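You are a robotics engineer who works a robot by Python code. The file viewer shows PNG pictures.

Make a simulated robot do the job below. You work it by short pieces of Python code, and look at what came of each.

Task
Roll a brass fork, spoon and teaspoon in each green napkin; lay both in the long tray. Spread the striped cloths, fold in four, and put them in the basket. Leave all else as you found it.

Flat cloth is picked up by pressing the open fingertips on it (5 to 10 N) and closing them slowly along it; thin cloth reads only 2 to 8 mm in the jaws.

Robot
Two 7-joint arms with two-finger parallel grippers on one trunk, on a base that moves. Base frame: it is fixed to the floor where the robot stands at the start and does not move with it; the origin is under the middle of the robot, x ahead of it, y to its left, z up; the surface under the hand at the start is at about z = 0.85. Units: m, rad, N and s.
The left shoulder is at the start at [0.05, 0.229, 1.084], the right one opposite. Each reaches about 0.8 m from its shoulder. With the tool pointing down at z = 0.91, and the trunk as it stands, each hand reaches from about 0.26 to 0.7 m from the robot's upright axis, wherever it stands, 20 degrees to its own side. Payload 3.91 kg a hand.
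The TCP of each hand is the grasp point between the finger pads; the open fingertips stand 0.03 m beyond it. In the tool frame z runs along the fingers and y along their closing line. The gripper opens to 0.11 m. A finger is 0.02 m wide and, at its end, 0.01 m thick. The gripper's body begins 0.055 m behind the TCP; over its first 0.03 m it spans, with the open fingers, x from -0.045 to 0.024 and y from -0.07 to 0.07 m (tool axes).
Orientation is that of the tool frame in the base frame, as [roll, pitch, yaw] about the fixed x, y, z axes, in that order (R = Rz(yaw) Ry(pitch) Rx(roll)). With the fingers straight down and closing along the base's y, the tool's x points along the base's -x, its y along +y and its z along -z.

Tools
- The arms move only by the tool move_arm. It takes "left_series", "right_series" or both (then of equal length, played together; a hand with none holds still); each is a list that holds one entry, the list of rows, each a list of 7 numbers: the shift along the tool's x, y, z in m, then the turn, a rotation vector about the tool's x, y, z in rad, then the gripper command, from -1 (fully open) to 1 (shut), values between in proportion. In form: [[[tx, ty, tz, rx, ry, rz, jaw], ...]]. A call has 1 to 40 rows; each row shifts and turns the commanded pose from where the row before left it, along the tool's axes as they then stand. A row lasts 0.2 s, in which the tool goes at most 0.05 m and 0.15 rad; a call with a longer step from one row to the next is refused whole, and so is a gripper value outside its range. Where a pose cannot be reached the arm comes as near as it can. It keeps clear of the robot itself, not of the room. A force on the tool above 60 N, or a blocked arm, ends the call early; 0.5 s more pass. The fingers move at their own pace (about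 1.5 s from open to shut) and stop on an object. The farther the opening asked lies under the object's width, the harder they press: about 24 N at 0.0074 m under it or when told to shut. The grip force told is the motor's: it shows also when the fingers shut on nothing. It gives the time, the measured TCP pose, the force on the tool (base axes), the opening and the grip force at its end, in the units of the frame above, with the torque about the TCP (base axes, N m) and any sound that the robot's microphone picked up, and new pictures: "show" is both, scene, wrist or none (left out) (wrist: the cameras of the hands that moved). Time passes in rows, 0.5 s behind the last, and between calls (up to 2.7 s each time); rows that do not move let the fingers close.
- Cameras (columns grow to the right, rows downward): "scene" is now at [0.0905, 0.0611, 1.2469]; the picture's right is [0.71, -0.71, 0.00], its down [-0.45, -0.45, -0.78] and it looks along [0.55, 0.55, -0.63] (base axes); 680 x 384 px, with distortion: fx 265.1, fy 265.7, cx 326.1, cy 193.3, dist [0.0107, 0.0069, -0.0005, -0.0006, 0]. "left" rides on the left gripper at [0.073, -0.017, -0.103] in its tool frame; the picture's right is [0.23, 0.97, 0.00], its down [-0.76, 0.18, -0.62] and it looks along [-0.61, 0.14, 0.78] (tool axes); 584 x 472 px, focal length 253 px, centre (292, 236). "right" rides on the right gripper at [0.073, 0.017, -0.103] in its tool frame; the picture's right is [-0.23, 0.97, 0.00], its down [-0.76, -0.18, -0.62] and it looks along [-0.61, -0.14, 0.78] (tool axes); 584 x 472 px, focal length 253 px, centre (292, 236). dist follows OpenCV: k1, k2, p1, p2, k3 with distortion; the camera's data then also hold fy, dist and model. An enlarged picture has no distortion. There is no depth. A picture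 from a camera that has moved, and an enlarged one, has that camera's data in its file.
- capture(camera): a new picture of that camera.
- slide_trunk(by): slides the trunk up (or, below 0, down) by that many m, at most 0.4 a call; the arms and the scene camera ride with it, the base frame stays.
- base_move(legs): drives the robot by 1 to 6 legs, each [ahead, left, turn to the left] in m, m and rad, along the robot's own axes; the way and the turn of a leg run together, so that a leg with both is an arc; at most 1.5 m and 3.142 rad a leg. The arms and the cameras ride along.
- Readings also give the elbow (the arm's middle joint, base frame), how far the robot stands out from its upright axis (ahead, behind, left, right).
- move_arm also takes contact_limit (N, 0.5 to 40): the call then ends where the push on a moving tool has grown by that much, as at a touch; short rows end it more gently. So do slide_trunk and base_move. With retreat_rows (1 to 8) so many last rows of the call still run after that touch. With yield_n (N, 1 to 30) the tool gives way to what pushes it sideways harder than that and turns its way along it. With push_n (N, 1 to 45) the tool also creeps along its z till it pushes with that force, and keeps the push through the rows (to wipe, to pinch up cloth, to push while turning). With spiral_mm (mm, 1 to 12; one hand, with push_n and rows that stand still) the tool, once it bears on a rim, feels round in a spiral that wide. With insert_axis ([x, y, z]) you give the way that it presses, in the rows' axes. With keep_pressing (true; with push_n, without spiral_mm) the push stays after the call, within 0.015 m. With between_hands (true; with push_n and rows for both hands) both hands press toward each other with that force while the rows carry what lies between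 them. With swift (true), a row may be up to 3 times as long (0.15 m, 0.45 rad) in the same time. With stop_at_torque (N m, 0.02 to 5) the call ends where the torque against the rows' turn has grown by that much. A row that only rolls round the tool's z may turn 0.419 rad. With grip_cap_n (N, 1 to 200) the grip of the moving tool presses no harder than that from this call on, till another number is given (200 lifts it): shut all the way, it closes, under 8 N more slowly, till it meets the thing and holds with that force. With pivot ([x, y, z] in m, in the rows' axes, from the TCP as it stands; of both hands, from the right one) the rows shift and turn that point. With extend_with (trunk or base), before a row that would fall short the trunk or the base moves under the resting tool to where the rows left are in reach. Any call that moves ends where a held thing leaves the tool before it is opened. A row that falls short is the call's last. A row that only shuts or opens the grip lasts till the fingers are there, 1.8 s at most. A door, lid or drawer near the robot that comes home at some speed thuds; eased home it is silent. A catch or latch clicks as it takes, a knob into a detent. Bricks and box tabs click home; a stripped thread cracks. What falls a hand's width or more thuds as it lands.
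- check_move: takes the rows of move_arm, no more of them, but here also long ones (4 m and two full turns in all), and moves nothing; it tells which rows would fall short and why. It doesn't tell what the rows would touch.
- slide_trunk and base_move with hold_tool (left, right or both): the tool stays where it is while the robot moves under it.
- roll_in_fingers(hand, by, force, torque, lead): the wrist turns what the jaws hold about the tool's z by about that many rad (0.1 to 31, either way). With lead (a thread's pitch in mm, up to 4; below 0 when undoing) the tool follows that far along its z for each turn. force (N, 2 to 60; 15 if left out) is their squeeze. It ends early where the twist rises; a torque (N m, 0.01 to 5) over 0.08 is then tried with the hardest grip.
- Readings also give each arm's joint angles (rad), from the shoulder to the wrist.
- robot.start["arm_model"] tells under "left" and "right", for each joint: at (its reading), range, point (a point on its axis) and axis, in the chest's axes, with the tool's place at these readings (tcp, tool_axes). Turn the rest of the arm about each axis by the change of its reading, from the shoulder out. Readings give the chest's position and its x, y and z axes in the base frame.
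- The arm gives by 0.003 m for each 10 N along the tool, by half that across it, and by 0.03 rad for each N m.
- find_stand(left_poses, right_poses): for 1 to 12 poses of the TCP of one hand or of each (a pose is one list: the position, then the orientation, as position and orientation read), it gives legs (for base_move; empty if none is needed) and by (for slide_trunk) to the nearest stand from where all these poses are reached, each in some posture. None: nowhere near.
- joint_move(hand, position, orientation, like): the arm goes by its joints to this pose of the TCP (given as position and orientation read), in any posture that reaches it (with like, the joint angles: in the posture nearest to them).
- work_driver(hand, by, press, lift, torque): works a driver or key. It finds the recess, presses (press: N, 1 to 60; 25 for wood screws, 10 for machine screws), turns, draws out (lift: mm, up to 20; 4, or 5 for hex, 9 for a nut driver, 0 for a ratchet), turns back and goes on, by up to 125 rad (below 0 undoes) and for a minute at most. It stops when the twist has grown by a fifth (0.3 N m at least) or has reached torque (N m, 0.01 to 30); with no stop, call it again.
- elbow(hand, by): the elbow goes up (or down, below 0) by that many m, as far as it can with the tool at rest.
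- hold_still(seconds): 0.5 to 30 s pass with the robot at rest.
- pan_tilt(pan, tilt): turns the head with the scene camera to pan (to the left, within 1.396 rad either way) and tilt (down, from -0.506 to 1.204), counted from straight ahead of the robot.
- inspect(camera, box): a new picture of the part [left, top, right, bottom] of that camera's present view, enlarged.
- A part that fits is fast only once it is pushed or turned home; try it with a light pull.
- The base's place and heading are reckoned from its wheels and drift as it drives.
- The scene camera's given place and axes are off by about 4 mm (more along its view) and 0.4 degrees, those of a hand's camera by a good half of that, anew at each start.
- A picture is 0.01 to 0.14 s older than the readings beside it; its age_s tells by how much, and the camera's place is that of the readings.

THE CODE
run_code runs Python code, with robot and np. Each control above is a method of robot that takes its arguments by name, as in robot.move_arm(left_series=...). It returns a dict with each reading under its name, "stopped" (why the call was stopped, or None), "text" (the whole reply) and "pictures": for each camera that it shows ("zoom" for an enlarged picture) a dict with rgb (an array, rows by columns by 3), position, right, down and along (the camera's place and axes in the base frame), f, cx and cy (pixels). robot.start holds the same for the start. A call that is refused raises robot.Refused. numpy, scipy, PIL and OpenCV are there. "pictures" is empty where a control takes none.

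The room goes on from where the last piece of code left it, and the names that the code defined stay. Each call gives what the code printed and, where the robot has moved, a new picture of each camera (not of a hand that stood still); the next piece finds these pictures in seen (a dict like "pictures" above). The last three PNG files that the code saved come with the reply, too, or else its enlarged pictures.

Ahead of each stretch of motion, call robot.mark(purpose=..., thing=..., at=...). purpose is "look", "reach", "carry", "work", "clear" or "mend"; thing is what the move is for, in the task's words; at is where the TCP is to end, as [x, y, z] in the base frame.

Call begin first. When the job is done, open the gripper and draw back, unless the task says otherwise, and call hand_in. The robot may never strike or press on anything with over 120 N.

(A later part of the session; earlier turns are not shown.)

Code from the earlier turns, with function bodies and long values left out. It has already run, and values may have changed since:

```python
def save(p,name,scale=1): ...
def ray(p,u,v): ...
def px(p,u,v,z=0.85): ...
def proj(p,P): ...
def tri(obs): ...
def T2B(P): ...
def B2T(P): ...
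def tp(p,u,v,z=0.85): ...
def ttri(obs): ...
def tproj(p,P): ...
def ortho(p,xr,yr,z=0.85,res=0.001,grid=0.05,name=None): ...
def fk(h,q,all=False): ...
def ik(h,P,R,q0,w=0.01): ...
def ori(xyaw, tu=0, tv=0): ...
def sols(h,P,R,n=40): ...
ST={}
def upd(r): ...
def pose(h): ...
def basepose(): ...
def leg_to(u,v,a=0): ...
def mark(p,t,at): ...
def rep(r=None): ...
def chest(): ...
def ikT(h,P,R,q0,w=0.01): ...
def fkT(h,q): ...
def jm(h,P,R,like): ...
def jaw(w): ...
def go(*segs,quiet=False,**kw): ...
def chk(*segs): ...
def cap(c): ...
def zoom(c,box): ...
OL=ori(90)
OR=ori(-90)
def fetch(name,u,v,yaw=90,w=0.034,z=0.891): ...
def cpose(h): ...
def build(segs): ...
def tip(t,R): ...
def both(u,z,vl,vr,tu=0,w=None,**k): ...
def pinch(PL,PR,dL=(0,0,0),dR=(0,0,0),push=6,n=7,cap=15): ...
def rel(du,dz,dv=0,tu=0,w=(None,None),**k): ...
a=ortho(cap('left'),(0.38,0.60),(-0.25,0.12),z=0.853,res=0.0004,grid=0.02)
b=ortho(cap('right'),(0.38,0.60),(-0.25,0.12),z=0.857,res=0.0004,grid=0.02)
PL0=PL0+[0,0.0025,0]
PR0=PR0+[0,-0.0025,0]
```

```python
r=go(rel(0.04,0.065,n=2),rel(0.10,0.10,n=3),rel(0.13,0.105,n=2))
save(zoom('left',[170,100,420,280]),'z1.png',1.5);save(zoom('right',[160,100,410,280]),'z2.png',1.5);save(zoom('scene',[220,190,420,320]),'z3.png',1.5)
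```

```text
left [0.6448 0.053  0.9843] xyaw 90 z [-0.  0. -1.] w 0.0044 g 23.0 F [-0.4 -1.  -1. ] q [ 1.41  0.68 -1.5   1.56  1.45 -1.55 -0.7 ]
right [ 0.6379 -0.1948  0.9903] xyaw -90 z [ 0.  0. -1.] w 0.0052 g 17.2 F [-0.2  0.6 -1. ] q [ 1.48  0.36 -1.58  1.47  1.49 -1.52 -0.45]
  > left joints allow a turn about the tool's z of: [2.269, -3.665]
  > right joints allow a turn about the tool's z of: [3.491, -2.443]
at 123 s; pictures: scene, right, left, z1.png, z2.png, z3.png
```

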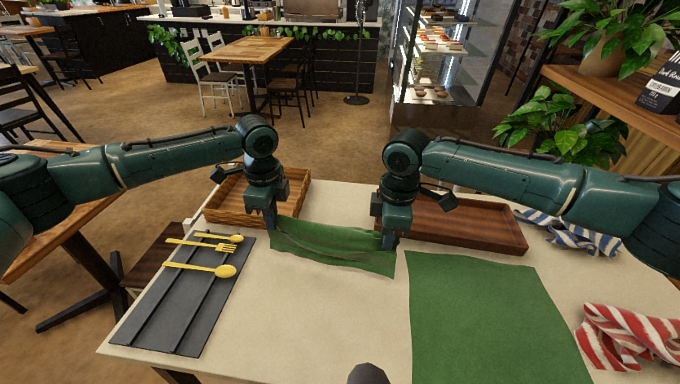

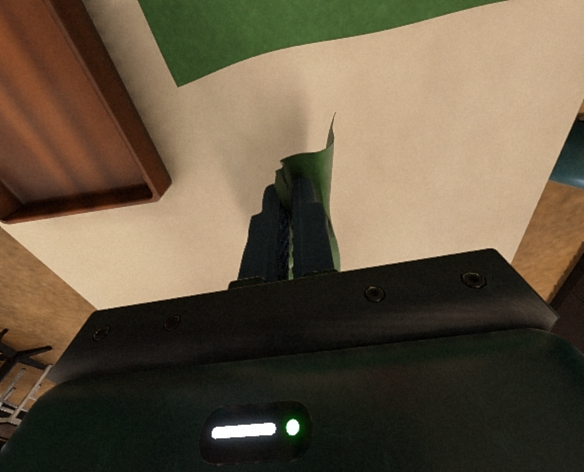

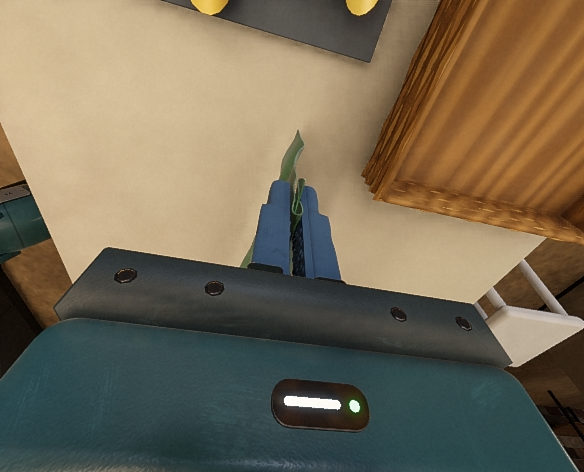

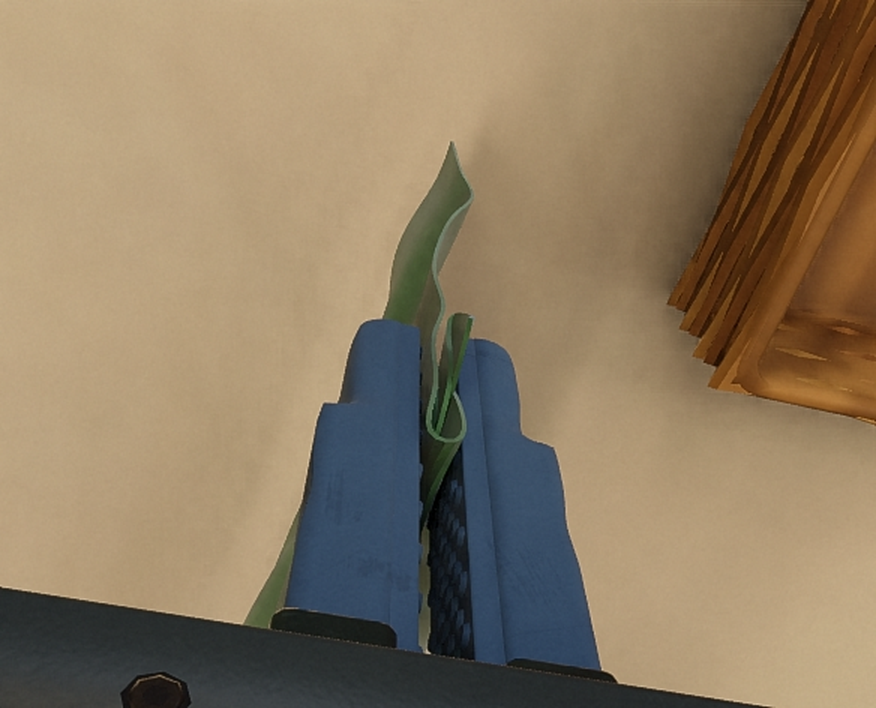

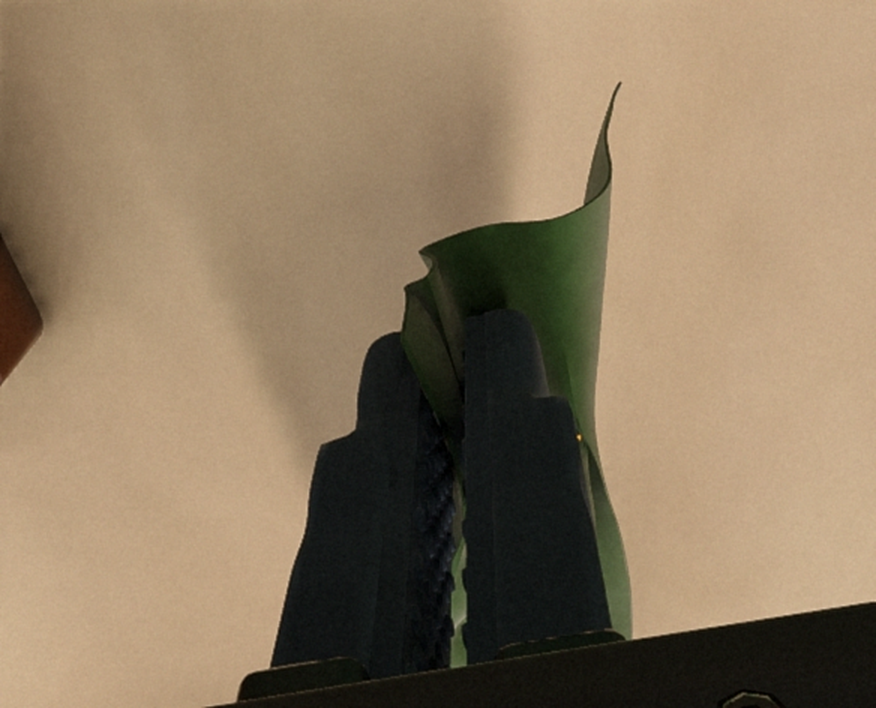

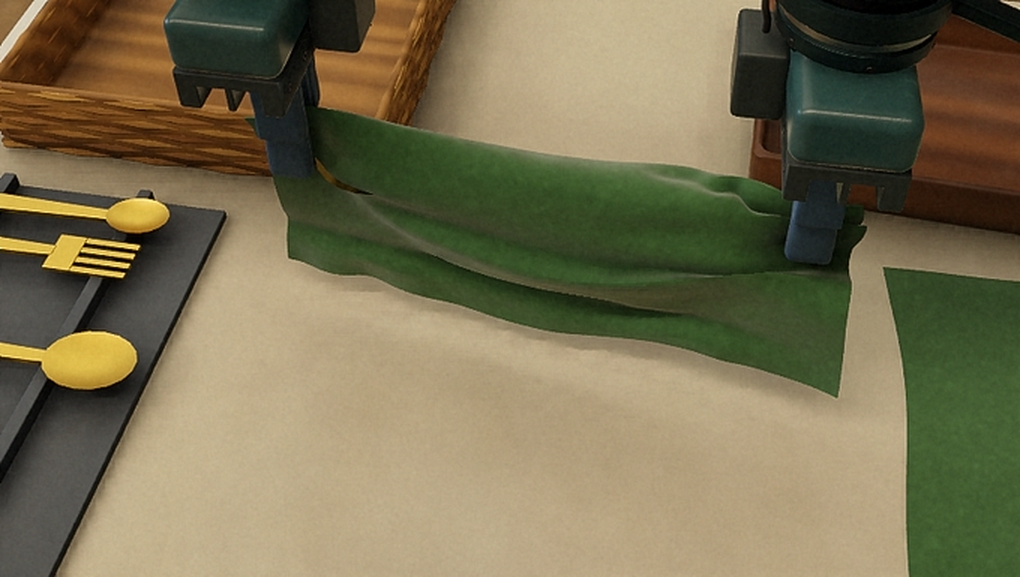

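```python
def at(u,dz,tu,dv=0,w=(None,None),dsep=0,**k):
    # fingertip at table u (left reckoning), dz above the table, for the present two-hand hold
    Rl,Rr=ori(90,tu),ori(-90,tu)
    return dict(L=(tip((u,HV[0]+dv+dsep,0.849+dz),Rl),Rl,w[0]),R=(tip((u+HU,HV[1]+dv-dsep,0.8545+dz),Rr),Rr,w[1]),**k)
HV=(0.0532,-0.195);HU=-0.003
path=[at(0.615,0.075,-8,n=2),at(0.58,0.052,-18,n=2),at(0.54,0.035,-30,n=2),at(0.495,0.025,-43,n=3),at(0.46,0.021,-57,n=3)]
chk(*path)
for h,k in(('left','L'),('right','R')):
    P,R,_=path[-1][k];q,e=ikT(h,P,R,ST[h+'_joint angles']);print(h,q,e,np.round(fkT(h,q)[2][3],3),np.round(fkT(h,q)[2][5],3))
```

```text
12 every row is in reach
left [ 1.0953  0.5489 -1.5706  1.2747  1.9279 -1.9564 -0.7811] 5.2921038267702304e-05 [0.432 0.236 1.098] [0.645 0.053 0.99 ]
right [ 1.0941  0.2405 -1.5591  1.1514  1.9947 -1.8828 -0.583 ] 6.0648856683206944e-05 [ 0.465 -0.421  1.084] [ 0.641 -0.195  0.995]
at 123 s; pictures: scene
```

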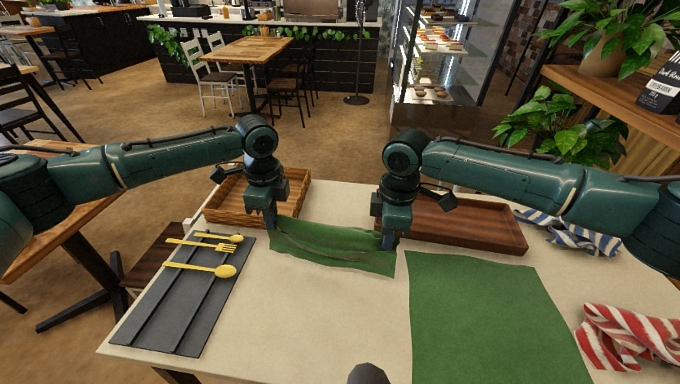

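```python
mark('work','rolled napkin with cutlery',path[-1]['L'][0])
r=go(*path)
save(zoom('left',[170,60,450,280]),'z1.png',1.5);save(zoom('right',[130,60,410,280]),'z2.png',1.5);save(zoom('scene',[220,250,420,380]),'z3.png',1.5)
```

```text
left [0.4857 0.053  0.8856] xyaw 90 z [-0.83 -0.   -0.55] w 0.0041 g 22.3 F [-0.7  0.6 -0.9] q [ 1.2   0.54 -1.75  1.28  2.04 -1.86 -0.82]
right [ 0.4824 -0.1959  0.8909] xyaw -90 z [-0.84  0.   -0.55] w 0.0048 g 17.1 F [ 0.3  0.2 -0.3] q [ 1.11  0.24 -1.59  1.15  2.01 -1.87 -0.59]
  > left joints allow a turn about the tool's z of: [2.094, -4.014]
  > right joints allow a turn about the tool's z of: [4.014, -2.443]
at 127 s; pictures: scene, right, left, z1.png, z2.png, z3.png
```

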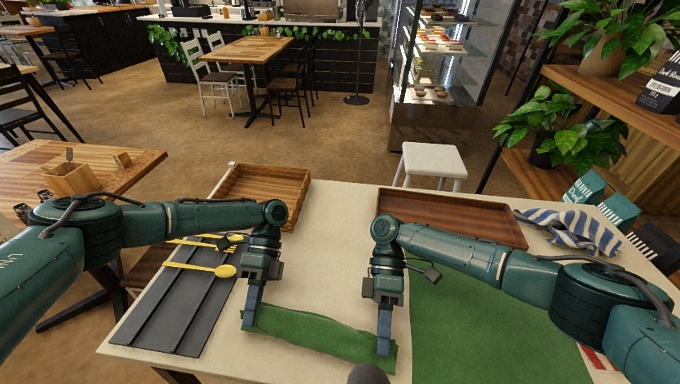

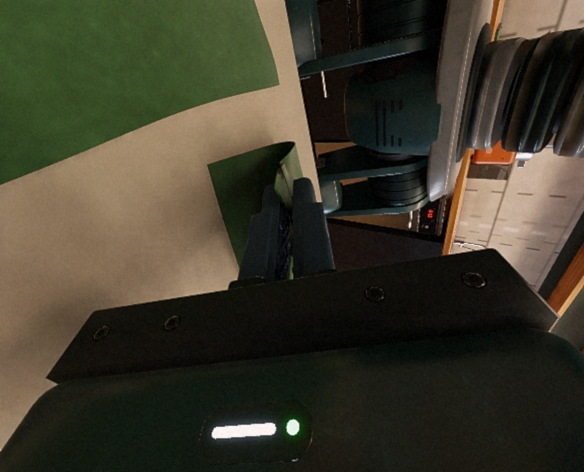

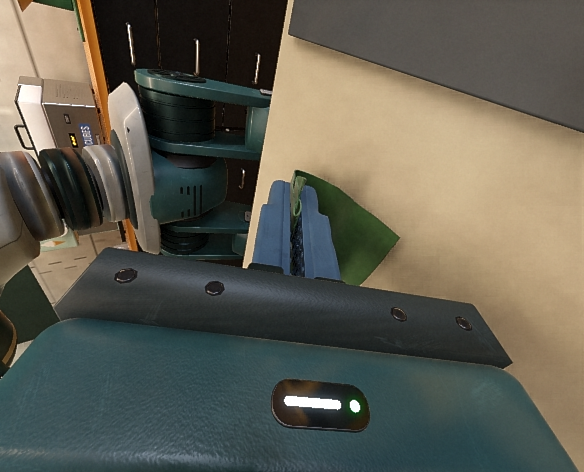

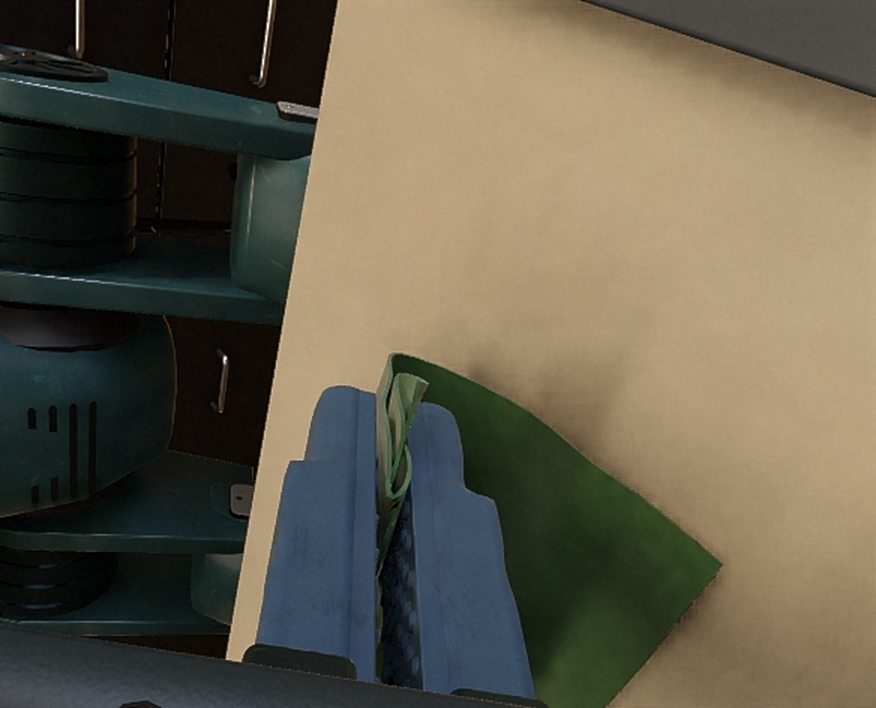

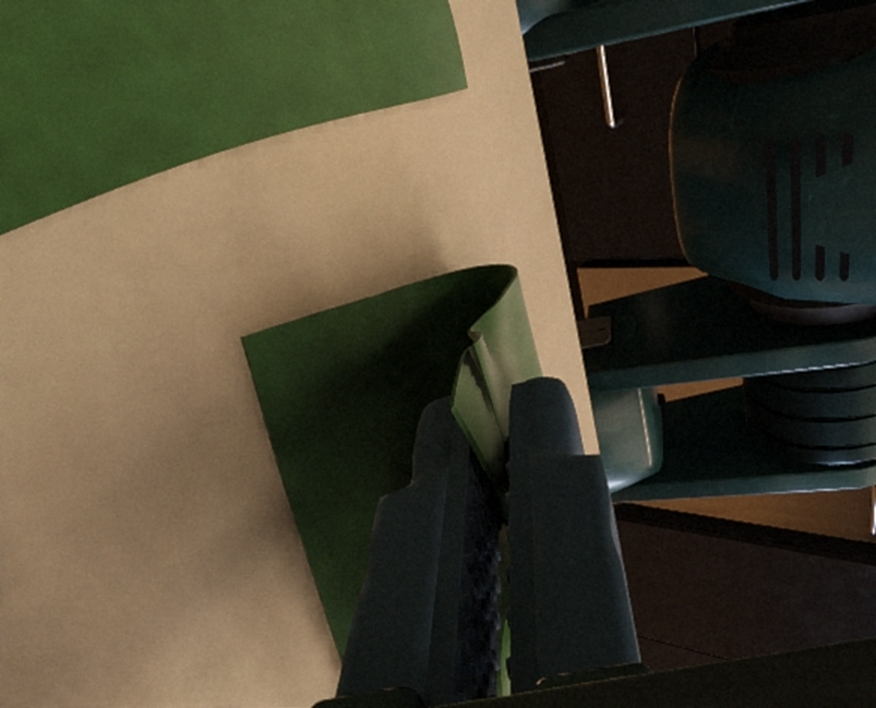

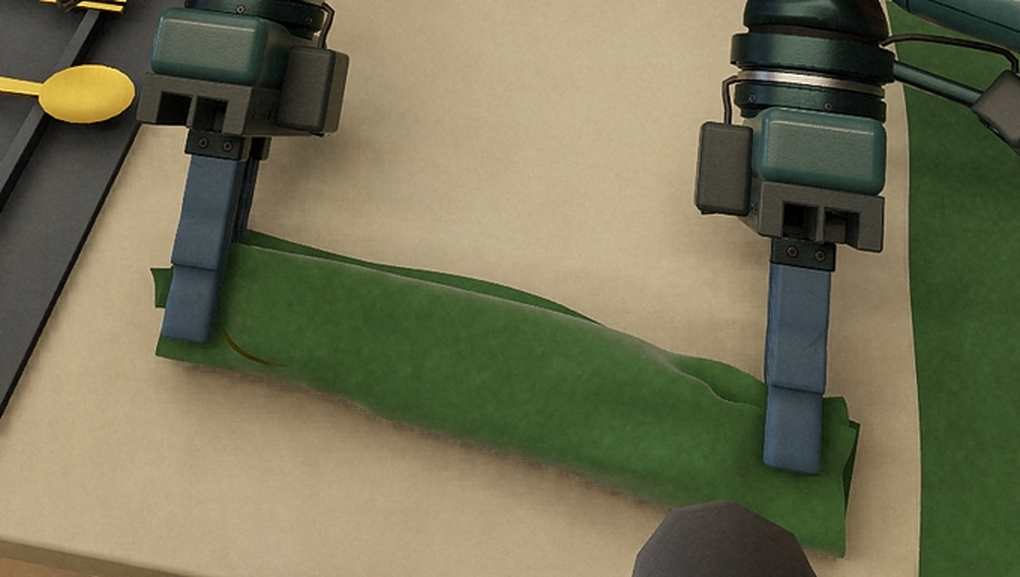

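```python
mark('clear','rolled napkin with cutlery',[0.56,0.06,0.95])
r=go(at(0.46,0.021,-57,w=(0.016,0.016),n=4),at(0.50,0.04,-55,dsep=0.004,n=4),at(0.53,0.075,-35,dsep=0.015,n=3))
save(zoom('left',[170,60,450,280]),'z1.png',1.5);save(zoom('right',[130,60,410,280]),'z2.png',1.5);B=zoom('scene',[220,250,420,380]);save(B,'z3.png',1.5)
```

```text
left [0.5472 0.0689 0.9476] xyaw 90 z [-0.58 -0.   -0.82] w 0.0163 g 0.0 F [-0.1  0.8 -0.5] q [ 1.43  0.65 -1.74  1.44  1.92 -1.74 -0.8 ]
right [ 0.5446 -0.2099  0.9547] xyaw -90 z [-0.57  0.   -0.82] w 0.0159 g 0.1 F [ 0.1  0.2 -0.2] q [ 1.35  0.35 -1.61  1.35  1.92 -1.74 -0.54]
  > left joints allow a turn about the tool's z of: [2.269, -4.014]
  > right joints allow a turn about the tool's z of: [3.84, -2.443]
at 129 s; pictures: scene, right, left, z1.png, z2.png, z3.png
```

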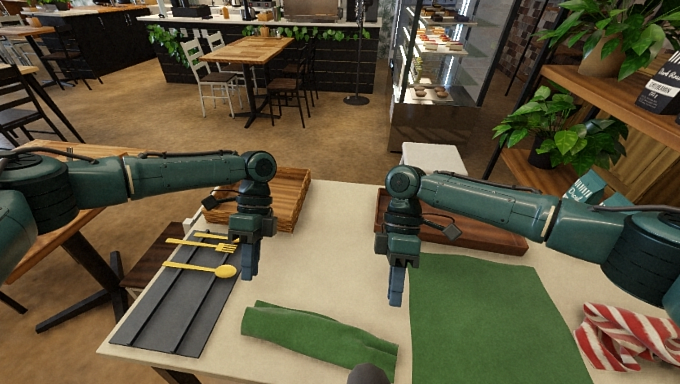

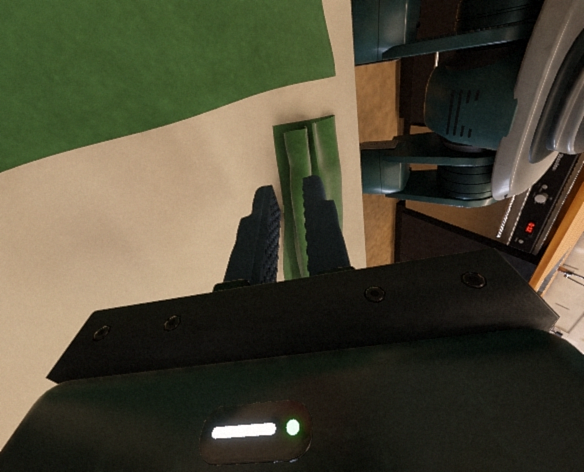

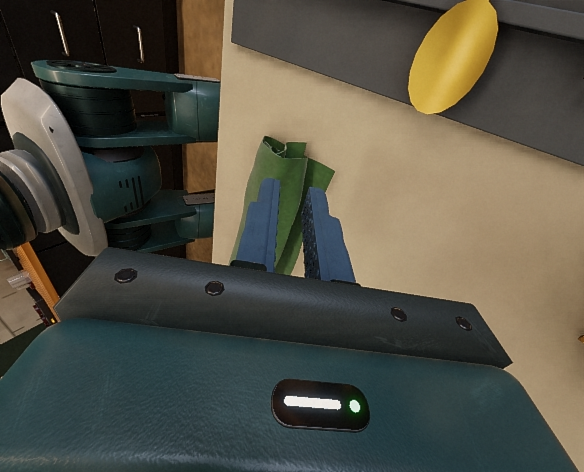

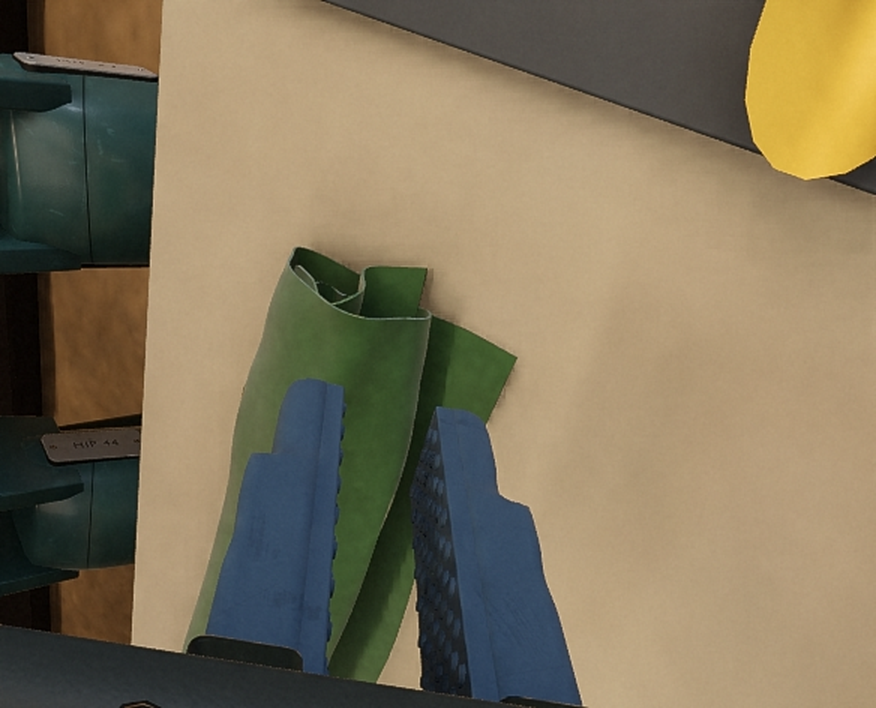

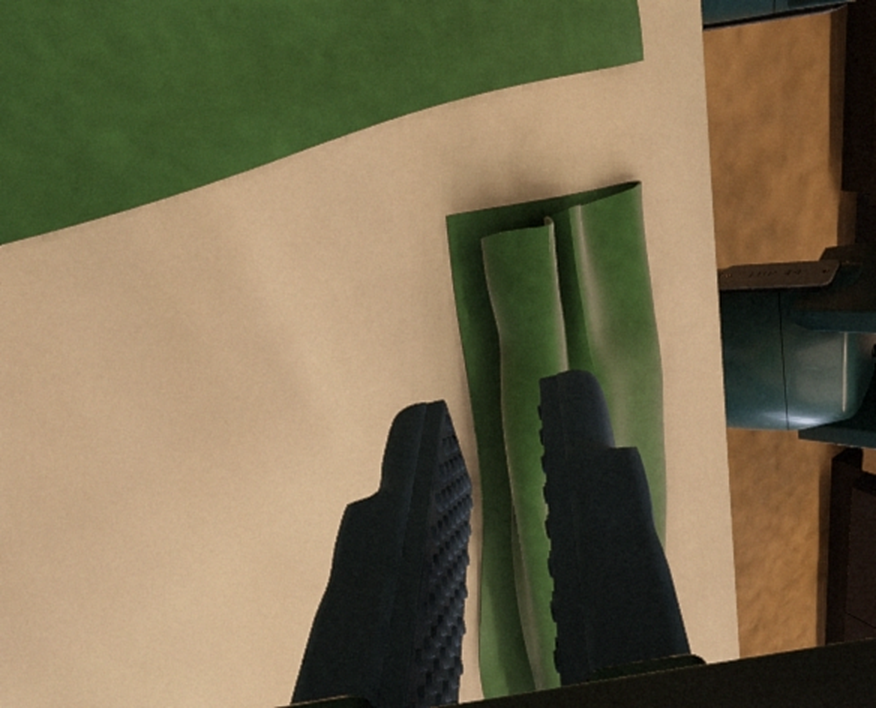

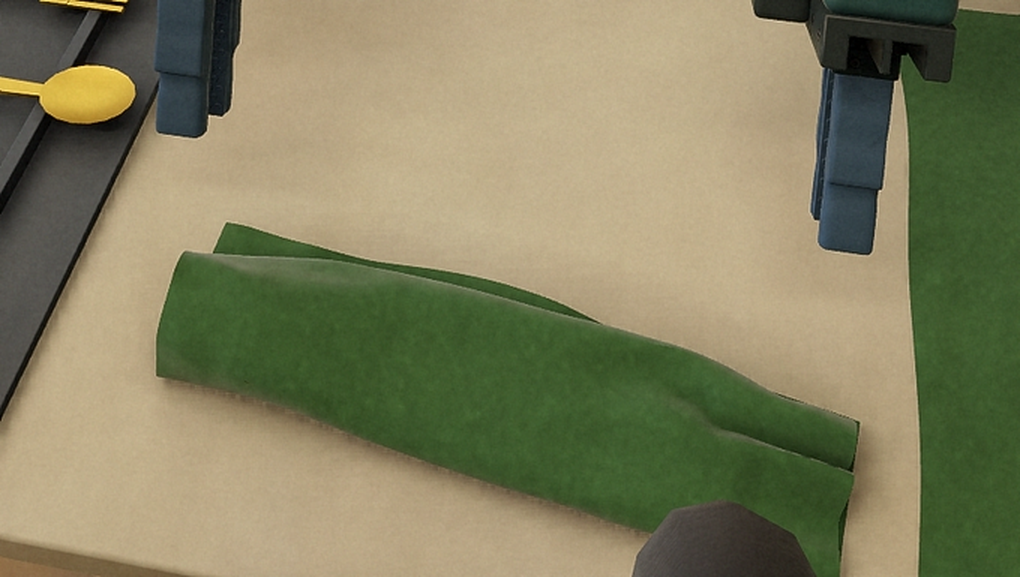

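```python
ortho(B,(0.38,0.60),(-0.25,0.12),z=0.858,res=0.0004,grid=0.02,name='z1.png')
save(zoom('left',[245,120,345,200]),'z2.png',1.5);save(zoom('right',[255,100,355,180]),'z3.png',1.5)
```

```text
at 129 s; pictures: z1.png, z2.png, z3.png
```

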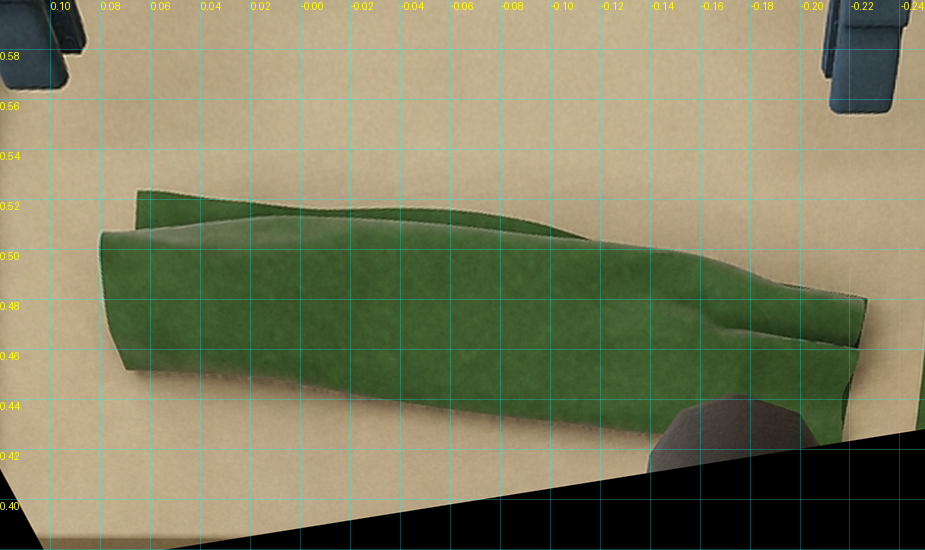

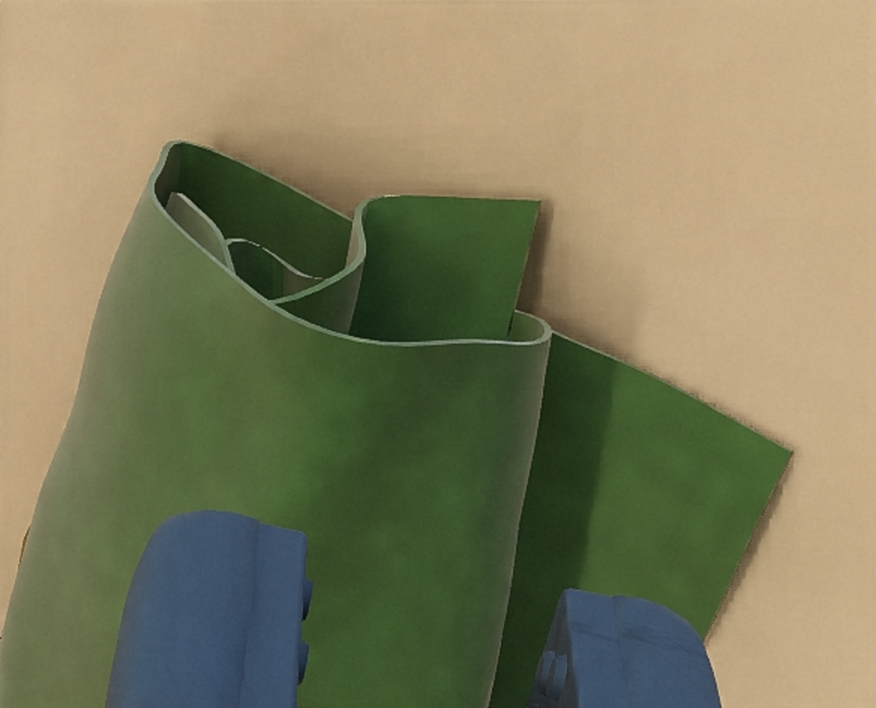

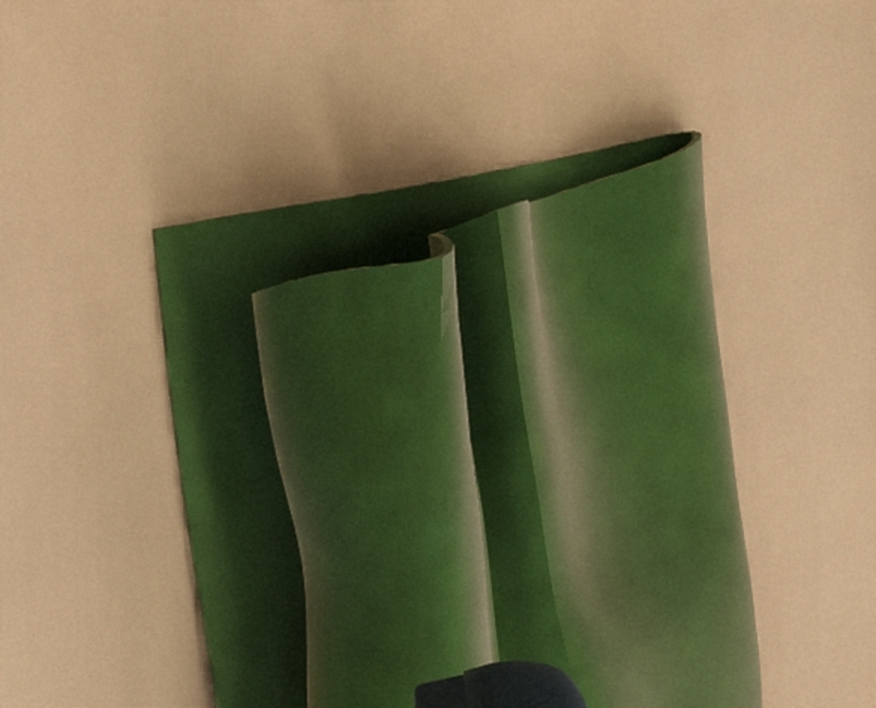

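```python
mark('reach','brass fork',[0.631,0.243,0.891])
r=upd(robot.base_move(legs=[leg_to(0.142,-0.28)]));print(basepose())
r=go(dict(L=((0.61,0.12,0.96),ori(90,-8),0.024),R=((0.50,-0.50,1.0),ori(-90,-8),0.03),v=0.04),dict(L=((0.631,0.243,0.925),OL),R=((0.47,-0.58,1.01),OR),n=4))
ortho(cap('left'),(0.52,0.74),(0.10,0.36),z=0.868,name='z1.png',res=0.0003,grid=0.02);
```

```text
[ 0.1411 -0.2804  0.0029]
left [0.631  0.2429 0.9253] xyaw 90 z [ 0.   -0.01 -1.  ] w 0.0241 g 0.2 F [-0.3 -0.2  0.3] q [ 1.41  1.11 -1.71  1.09  1.65 -1.28 -1.6 ]
right [ 0.4696 -0.5805  1.0098] xyaw -90 z [-0. -0. -1.] w 0.03 g 0.1 F [ 0.2  0.  -0.5] q [ 1.45  1.36 -1.55  2.28  1.49 -1.52 -0.64]
  > left joints allow a turn about the tool's z of: [1.396, -4.538]
  > right joints allow a turn about the tool's z of: [3.665, -2.269]
at 134 s; pictures: scene, right, left, z1.png
```

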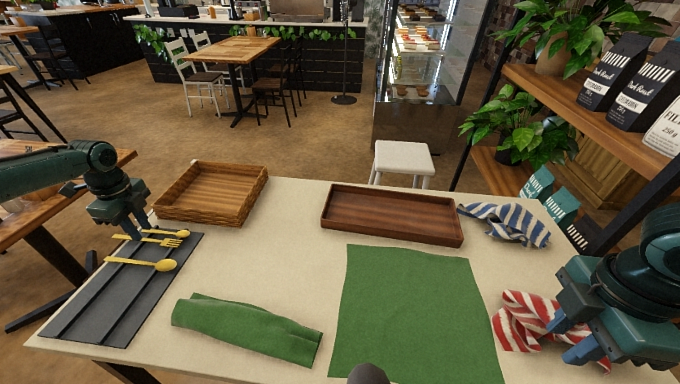

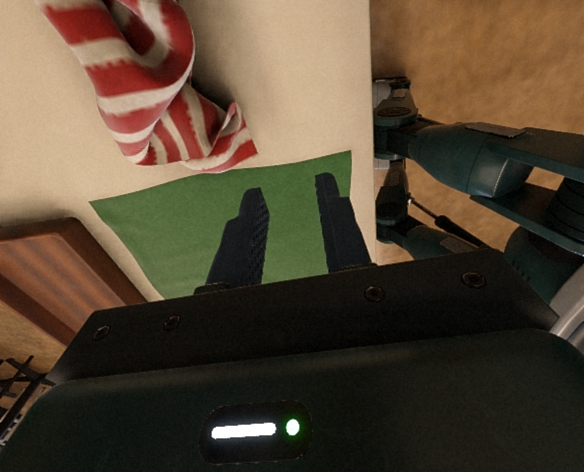

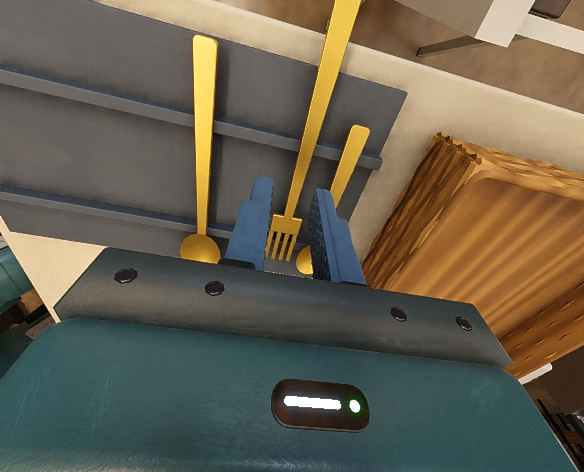

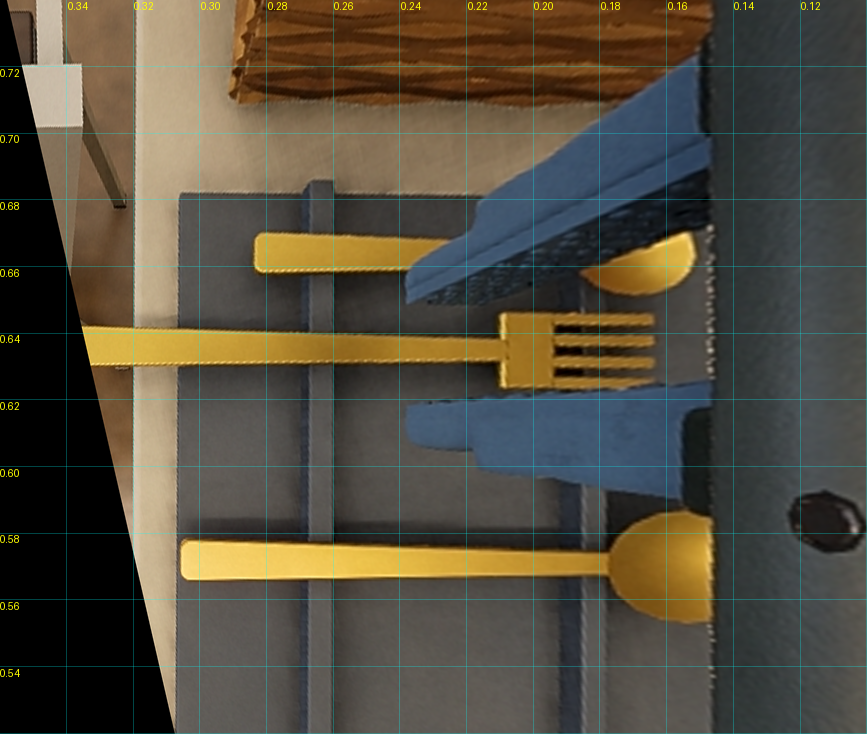

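```python
mark('reach','brass fork',[0.634,0.244,0.891])
go(dict(L=((0.6338,0.244,0.905),OL,0.022),n=2),dict(L=((0.6338,0.244,0.8912),),n=3),quiet=True)
r=go(dict(L=(None,None,0.0)),grip_cap_n=15)
mark('carry','brass fork',[0.483,-0.411,0.881])
r=go(dict(L=((0.6338,0.24,0.925),),n=2),dict(L=((0.62,0.17,0.945),)),dict(L=((0.49,-0.37,0.94),),v=0.045),dict(L=((0.483,-0.405,0.915),),n=2),dict(L=((0.483,-0.411,0.893),),n=2),quiet=True)
r=go(dict(L=((0.483,-0.411,0.875),),n=5),contact_limit=2)
ortho(cap('left'),(0.38,0.60),(-0.59,-0.22),z=0.851,res=0.0004,grid=0.02,name='z1.png');
ortho(zoom('scene',[310,230,530,384]),(0.38,0.74),(-0.59,-0.22),z=0.851,res=0.0005,grid=0.02,name='z2.png');
```

```text
left [0.6336 0.2434 0.8906] xyaw 90 z [-0.  0. -1.] w 0.0081 g 16.0 F [-0.6  0.   0.1] q [ 1.33  1.06 -1.71  1.02  1.65 -1.22 -1.61]
right [ 0.4695 -0.5807  1.0096] xyaw -90 z [ 0. -0. -1.] w 0.03 g 0.1 F [-0.3  0.1 -0.5] q [ 1.45  1.36 -1.55  2.28  1.49 -1.52 -0.64]
  > left joints allow a turn about the tool's z of: [1.396, -4.538]
STOPPED: stopped in row 5 (left hand): the force on the tool changed by as much as was asked; the commanded pose now lies on the row's line, as far along as the tool got
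left [ 0.483  -0.4107  0.8793] xyaw 90 z [-0.  0. -1.] w 0.0081 g 15.9 F [-0.  -0.3  0.6] q [ 1.28 -0.15 -1.77  1.42  1.3  -1.38  0.06]
right [ 0.4694 -0.5806  1.0096] xyaw -90 z [ 0. -0. -1.] w 0.03 g 0.1 F [-0.2 -0.2 -0.4] q [ 1.46  1.36 -1.54  2.28  1.5  -1.52 -0.64]
  > left joints allow a turn about the tool's z of: [2.967, -3.491]
  > stopped in row 5 (left hand): the force on the tool changed by as much as was asked; the commanded pose now lies on the row's line, as far along as the tool got
at 143 s; pictures: scene, left, z1.png, z2.png
```

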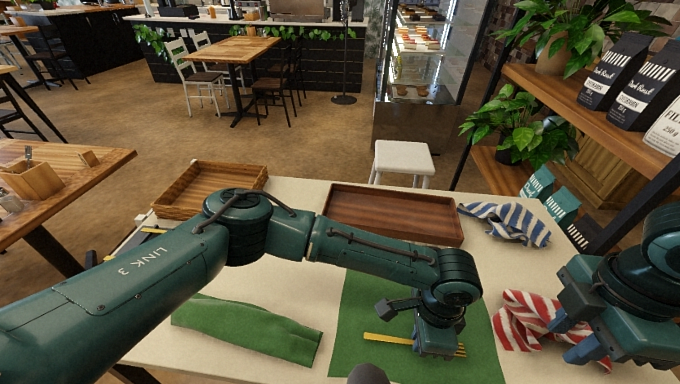

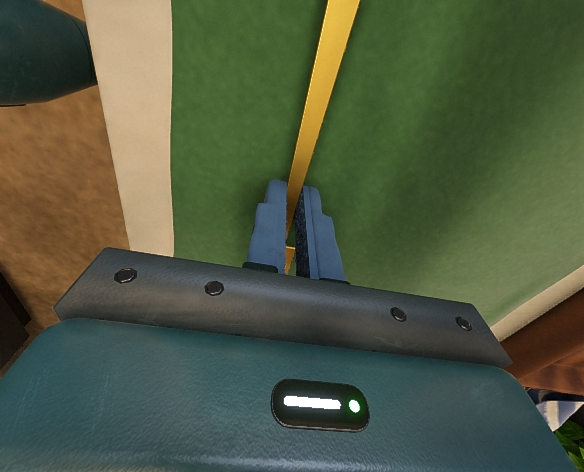

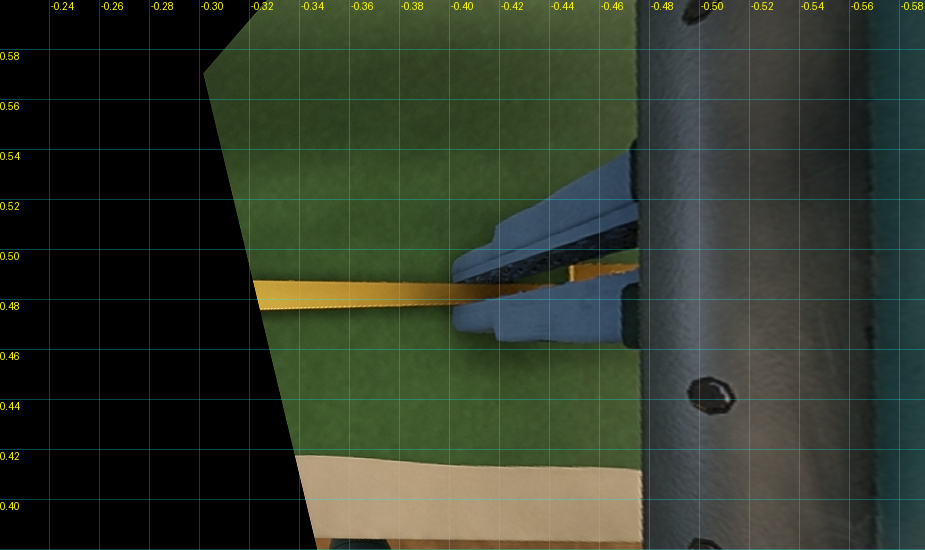

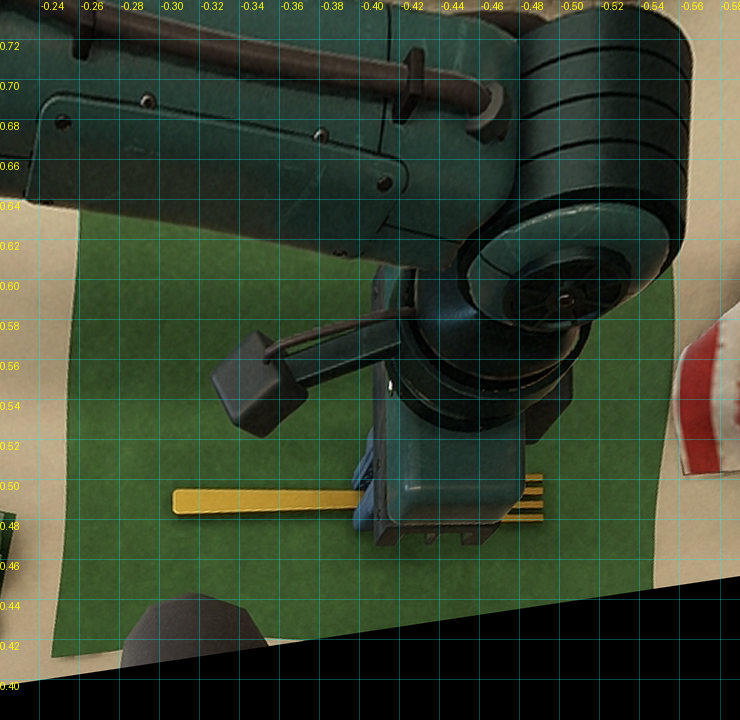

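```python
def letgo(name,w=0.018,up=0.001):
    P,_=pose('left');mark('clear',name,P+[0,0,0.035])
    go(dict(L=(P+[0,0,up],None,w),n=3),dict(L=(P+[0,0.002,0.035],),n=2),quiet=True)
def fetch2(name,u,v,w,z=0.8915,yaw=90):
    mark('reach',name,[u,v,z]);P,_=pose('left')
    go(dict(L=((P[0]+0.01,P[1]+0.04,0.94),None,w)),dict(L=((u,v-0.02,0.935),ori(yaw)),v=0.045),dict(L=((u,v,0.908),),n=3),dict(L=((u,v,z),),n=3),quiet=True)
    return go(dict(L=(None,None,0.0)),grip_cap_n=15)
letgo('brass fork')
fetch2('brass spoon',0.571,0.207,0.03)
mark('carry','brass spoon',[0.483,-0.412,0.885])
r=go(dict(L=((0.571,0.203,0.925),),n=2),dict(L=((0.565,0.15,0.945),)),dict(L=((0.49,-0.37,0.94),),v=0.045),dict(L=((0.483,-0.405,0.918),),n=2),dict(L=((0.483,-0.412,0.90),),n=2))
save(zoom('left',[190,0,420,280]),'z1.png',1.5)
ortho(zoom('scene',[330,290,510,384]),(0.42,0.56),(-0.55,-0.26),z=0.853,res=0.0003,grid=0.02,name='z2.png');
```

```text
left [0.5736 0.2061 0.8929] xyaw 90 z [ 0.  0. -1.] w 0.0078 g 15.5 F [-0.2  0.1  0.3] q [ 1.34  1.27 -1.73  1.45  1.54 -1.18 -1.38]
right [ 0.4695 -0.5807  1.0096] xyaw -90 z [ 0. -0. -1.] w 0.03 g 0.0 F [-0.3  0.1 -0.2] q [ 1.46  1.36 -1.54  2.28  1.5  -1.52 -0.64]
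  > left joints allow a turn about the tool's z of: [1.571, -4.363]
left [ 0.4832 -0.4119  0.9015] xyaw 90 z [ 0. -0. -1.] w 0.0078 g 14.8 F [-0.3 -0.3 -0.5] q [ 1.31 -0.14 -1.74  1.45  1.33 -1.41  0.06]
right [ 0.4695 -0.5807  1.0096] xyaw -90 z [ 0. -0. -1.] w 0.03 g 0.0 F [-0.5 -0.4  0. ] q [ 1.46  1.36 -1.54  2.28  1.5  -1.52 -0.64]
  > left joints allow a turn about the tool's z of: [2.967, -3.491]
at 155 s; pictures: scene, left, z1.png, z2.png
```

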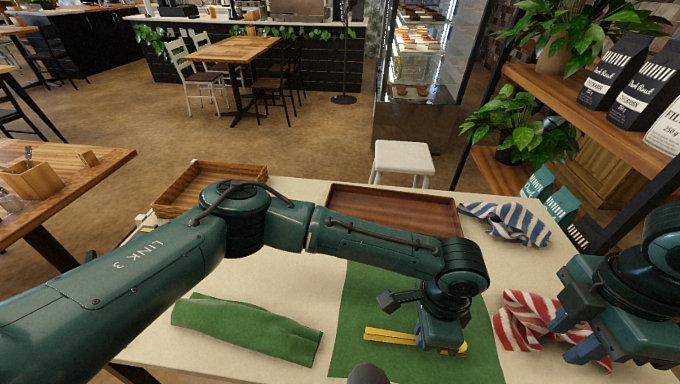

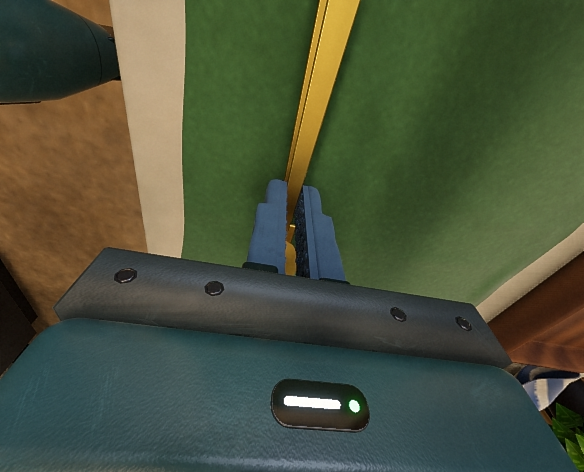

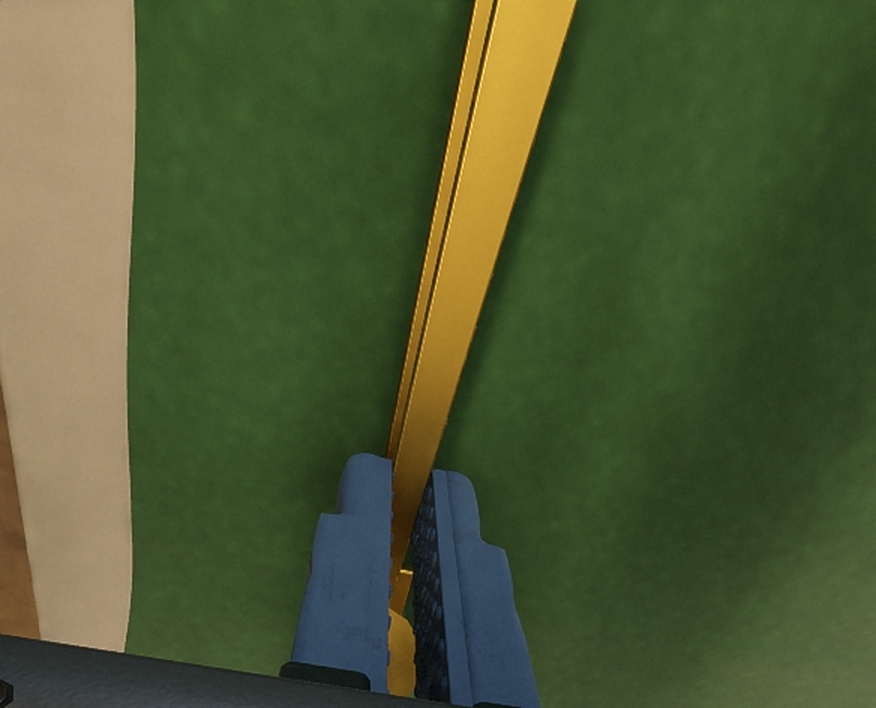

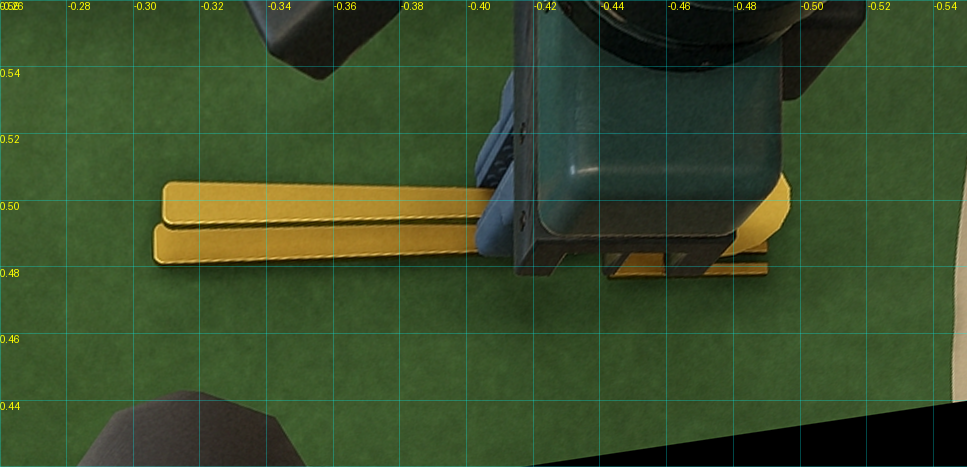

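```python
r=go(dict(L=((0.4828,-0.412,0.882),OL),n=5),contact_limit=1.5)
letgo('brass spoon',0.016,0.0)
save(zoom('scene',[330,290,510,384]),'z1.png',1.5)
def fetch2(name,u,v,w,z=0.8915,yaw=90):
    mark('reach',name,[u,v,z]);P,_=pose('left')
    go(dict(L=((P[0]+0.01,P[1]+0.04,0.94),None,w)),dict(L=((u,v-0.02,0.935),ori(yaw)),v=0.045),dict(L=((u,v,0.915),),n=2),quiet=True)
    go(dict(L=((u,v,z),ori(yaw)),n=4),quiet=True)
    return go(dict(L=(None,None,0.0)),grip_cap_n=15)
fetch2('brass teaspoon',0.6635,0.208,0.028,z=0.892)
mark('carry','brass teaspoon',[0.483,-0.389,0.89])
r=go(dict(L=((0.6635,0.204,0.925),),n=2),dict(L=((0.645,0.15,0.945),)),dict(L=((0.49,-0.35,0.945),),v=0.045),dict(L=((0.483,-0.385,0.922),),n=2),dict(L=((0.483,-0.389,0.907),),n=2))
save(zoom('left',[190,0,420,280]),'z2.png',1.5)
save(zoom('scene',[330,290,510,384]),'z3.png',1.5)
```

```text
STOPPED: stopped in row 5 (left hand): the force on the tool changed by as much as was asked; the commanded pose now lies on the row's line, as far along as the tool got
left [ 0.4825 -0.4129  0.8833] xyaw 90 z [-0.    0.01 -1.  ] w 0.0078 g 15.4 F [-0.1  0.1  0.6] q [ 1.28 -0.16 -1.76  1.41  1.31 -1.4   0.05]
right [ 0.4695 -0.5806  1.0096] xyaw -90 z [ 0. -0. -1.] w 0.03 g 0.1 F [-0.5 -0.5 -0.3] q [ 1.46  1.36 -1.54  2.28  1.5  -1.52 -0.64]
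  > left joints allow a turn about the tool's z of: [2.967, -3.491]
  > stopped in row 5 (left hand): the force on the tool changed by as much as was asked; the commanded pose now lies on the row's line, as far along as the tool got
left [0.6627 0.2076 0.8916] xyaw 90 z [ 0. -0. -1.] w 0.0078 g 16.7 F [-0.4  0.1  0.1] q [ 1.32  0.96 -1.66  0.97  1.62 -1.25 -1.56]
right [ 0.4695 -0.5807  1.0096] xyaw -90 z [ 0. -0. -1.] w 0.03 g 0.1 F [-0.5 -0.  -0.2] q [ 1.46  1.36 -1.54  2.28  1.5  -1.52 -0.64]
  > left joints allow a turn about the tool's z of: [1.396, -4.538]
left [ 0.484  -0.39    0.9054] xyaw 90 z [-0.   -0.01 -1.  ] w 0.0078 g 16.9 F [-0.  -0.1 -0.2] q [ 1.32 -0.07 -1.73  1.54  1.32 -1.42  0.08]
right [ 0.4695 -0.5808  1.0096] xyaw -90 z [ 0. -0. -1.] w 0.03 g 0.0 F [-0.1  0.3 -0.6] q [ 1.46  1.36 -1.54  2.28  1.5  -1.53 -0.64]
  > left joints allow a turn about the tool's z of: [2.967, -3.316]
at 169 s; pictures: scene, left, z1.png, z2.png, z3.png
```

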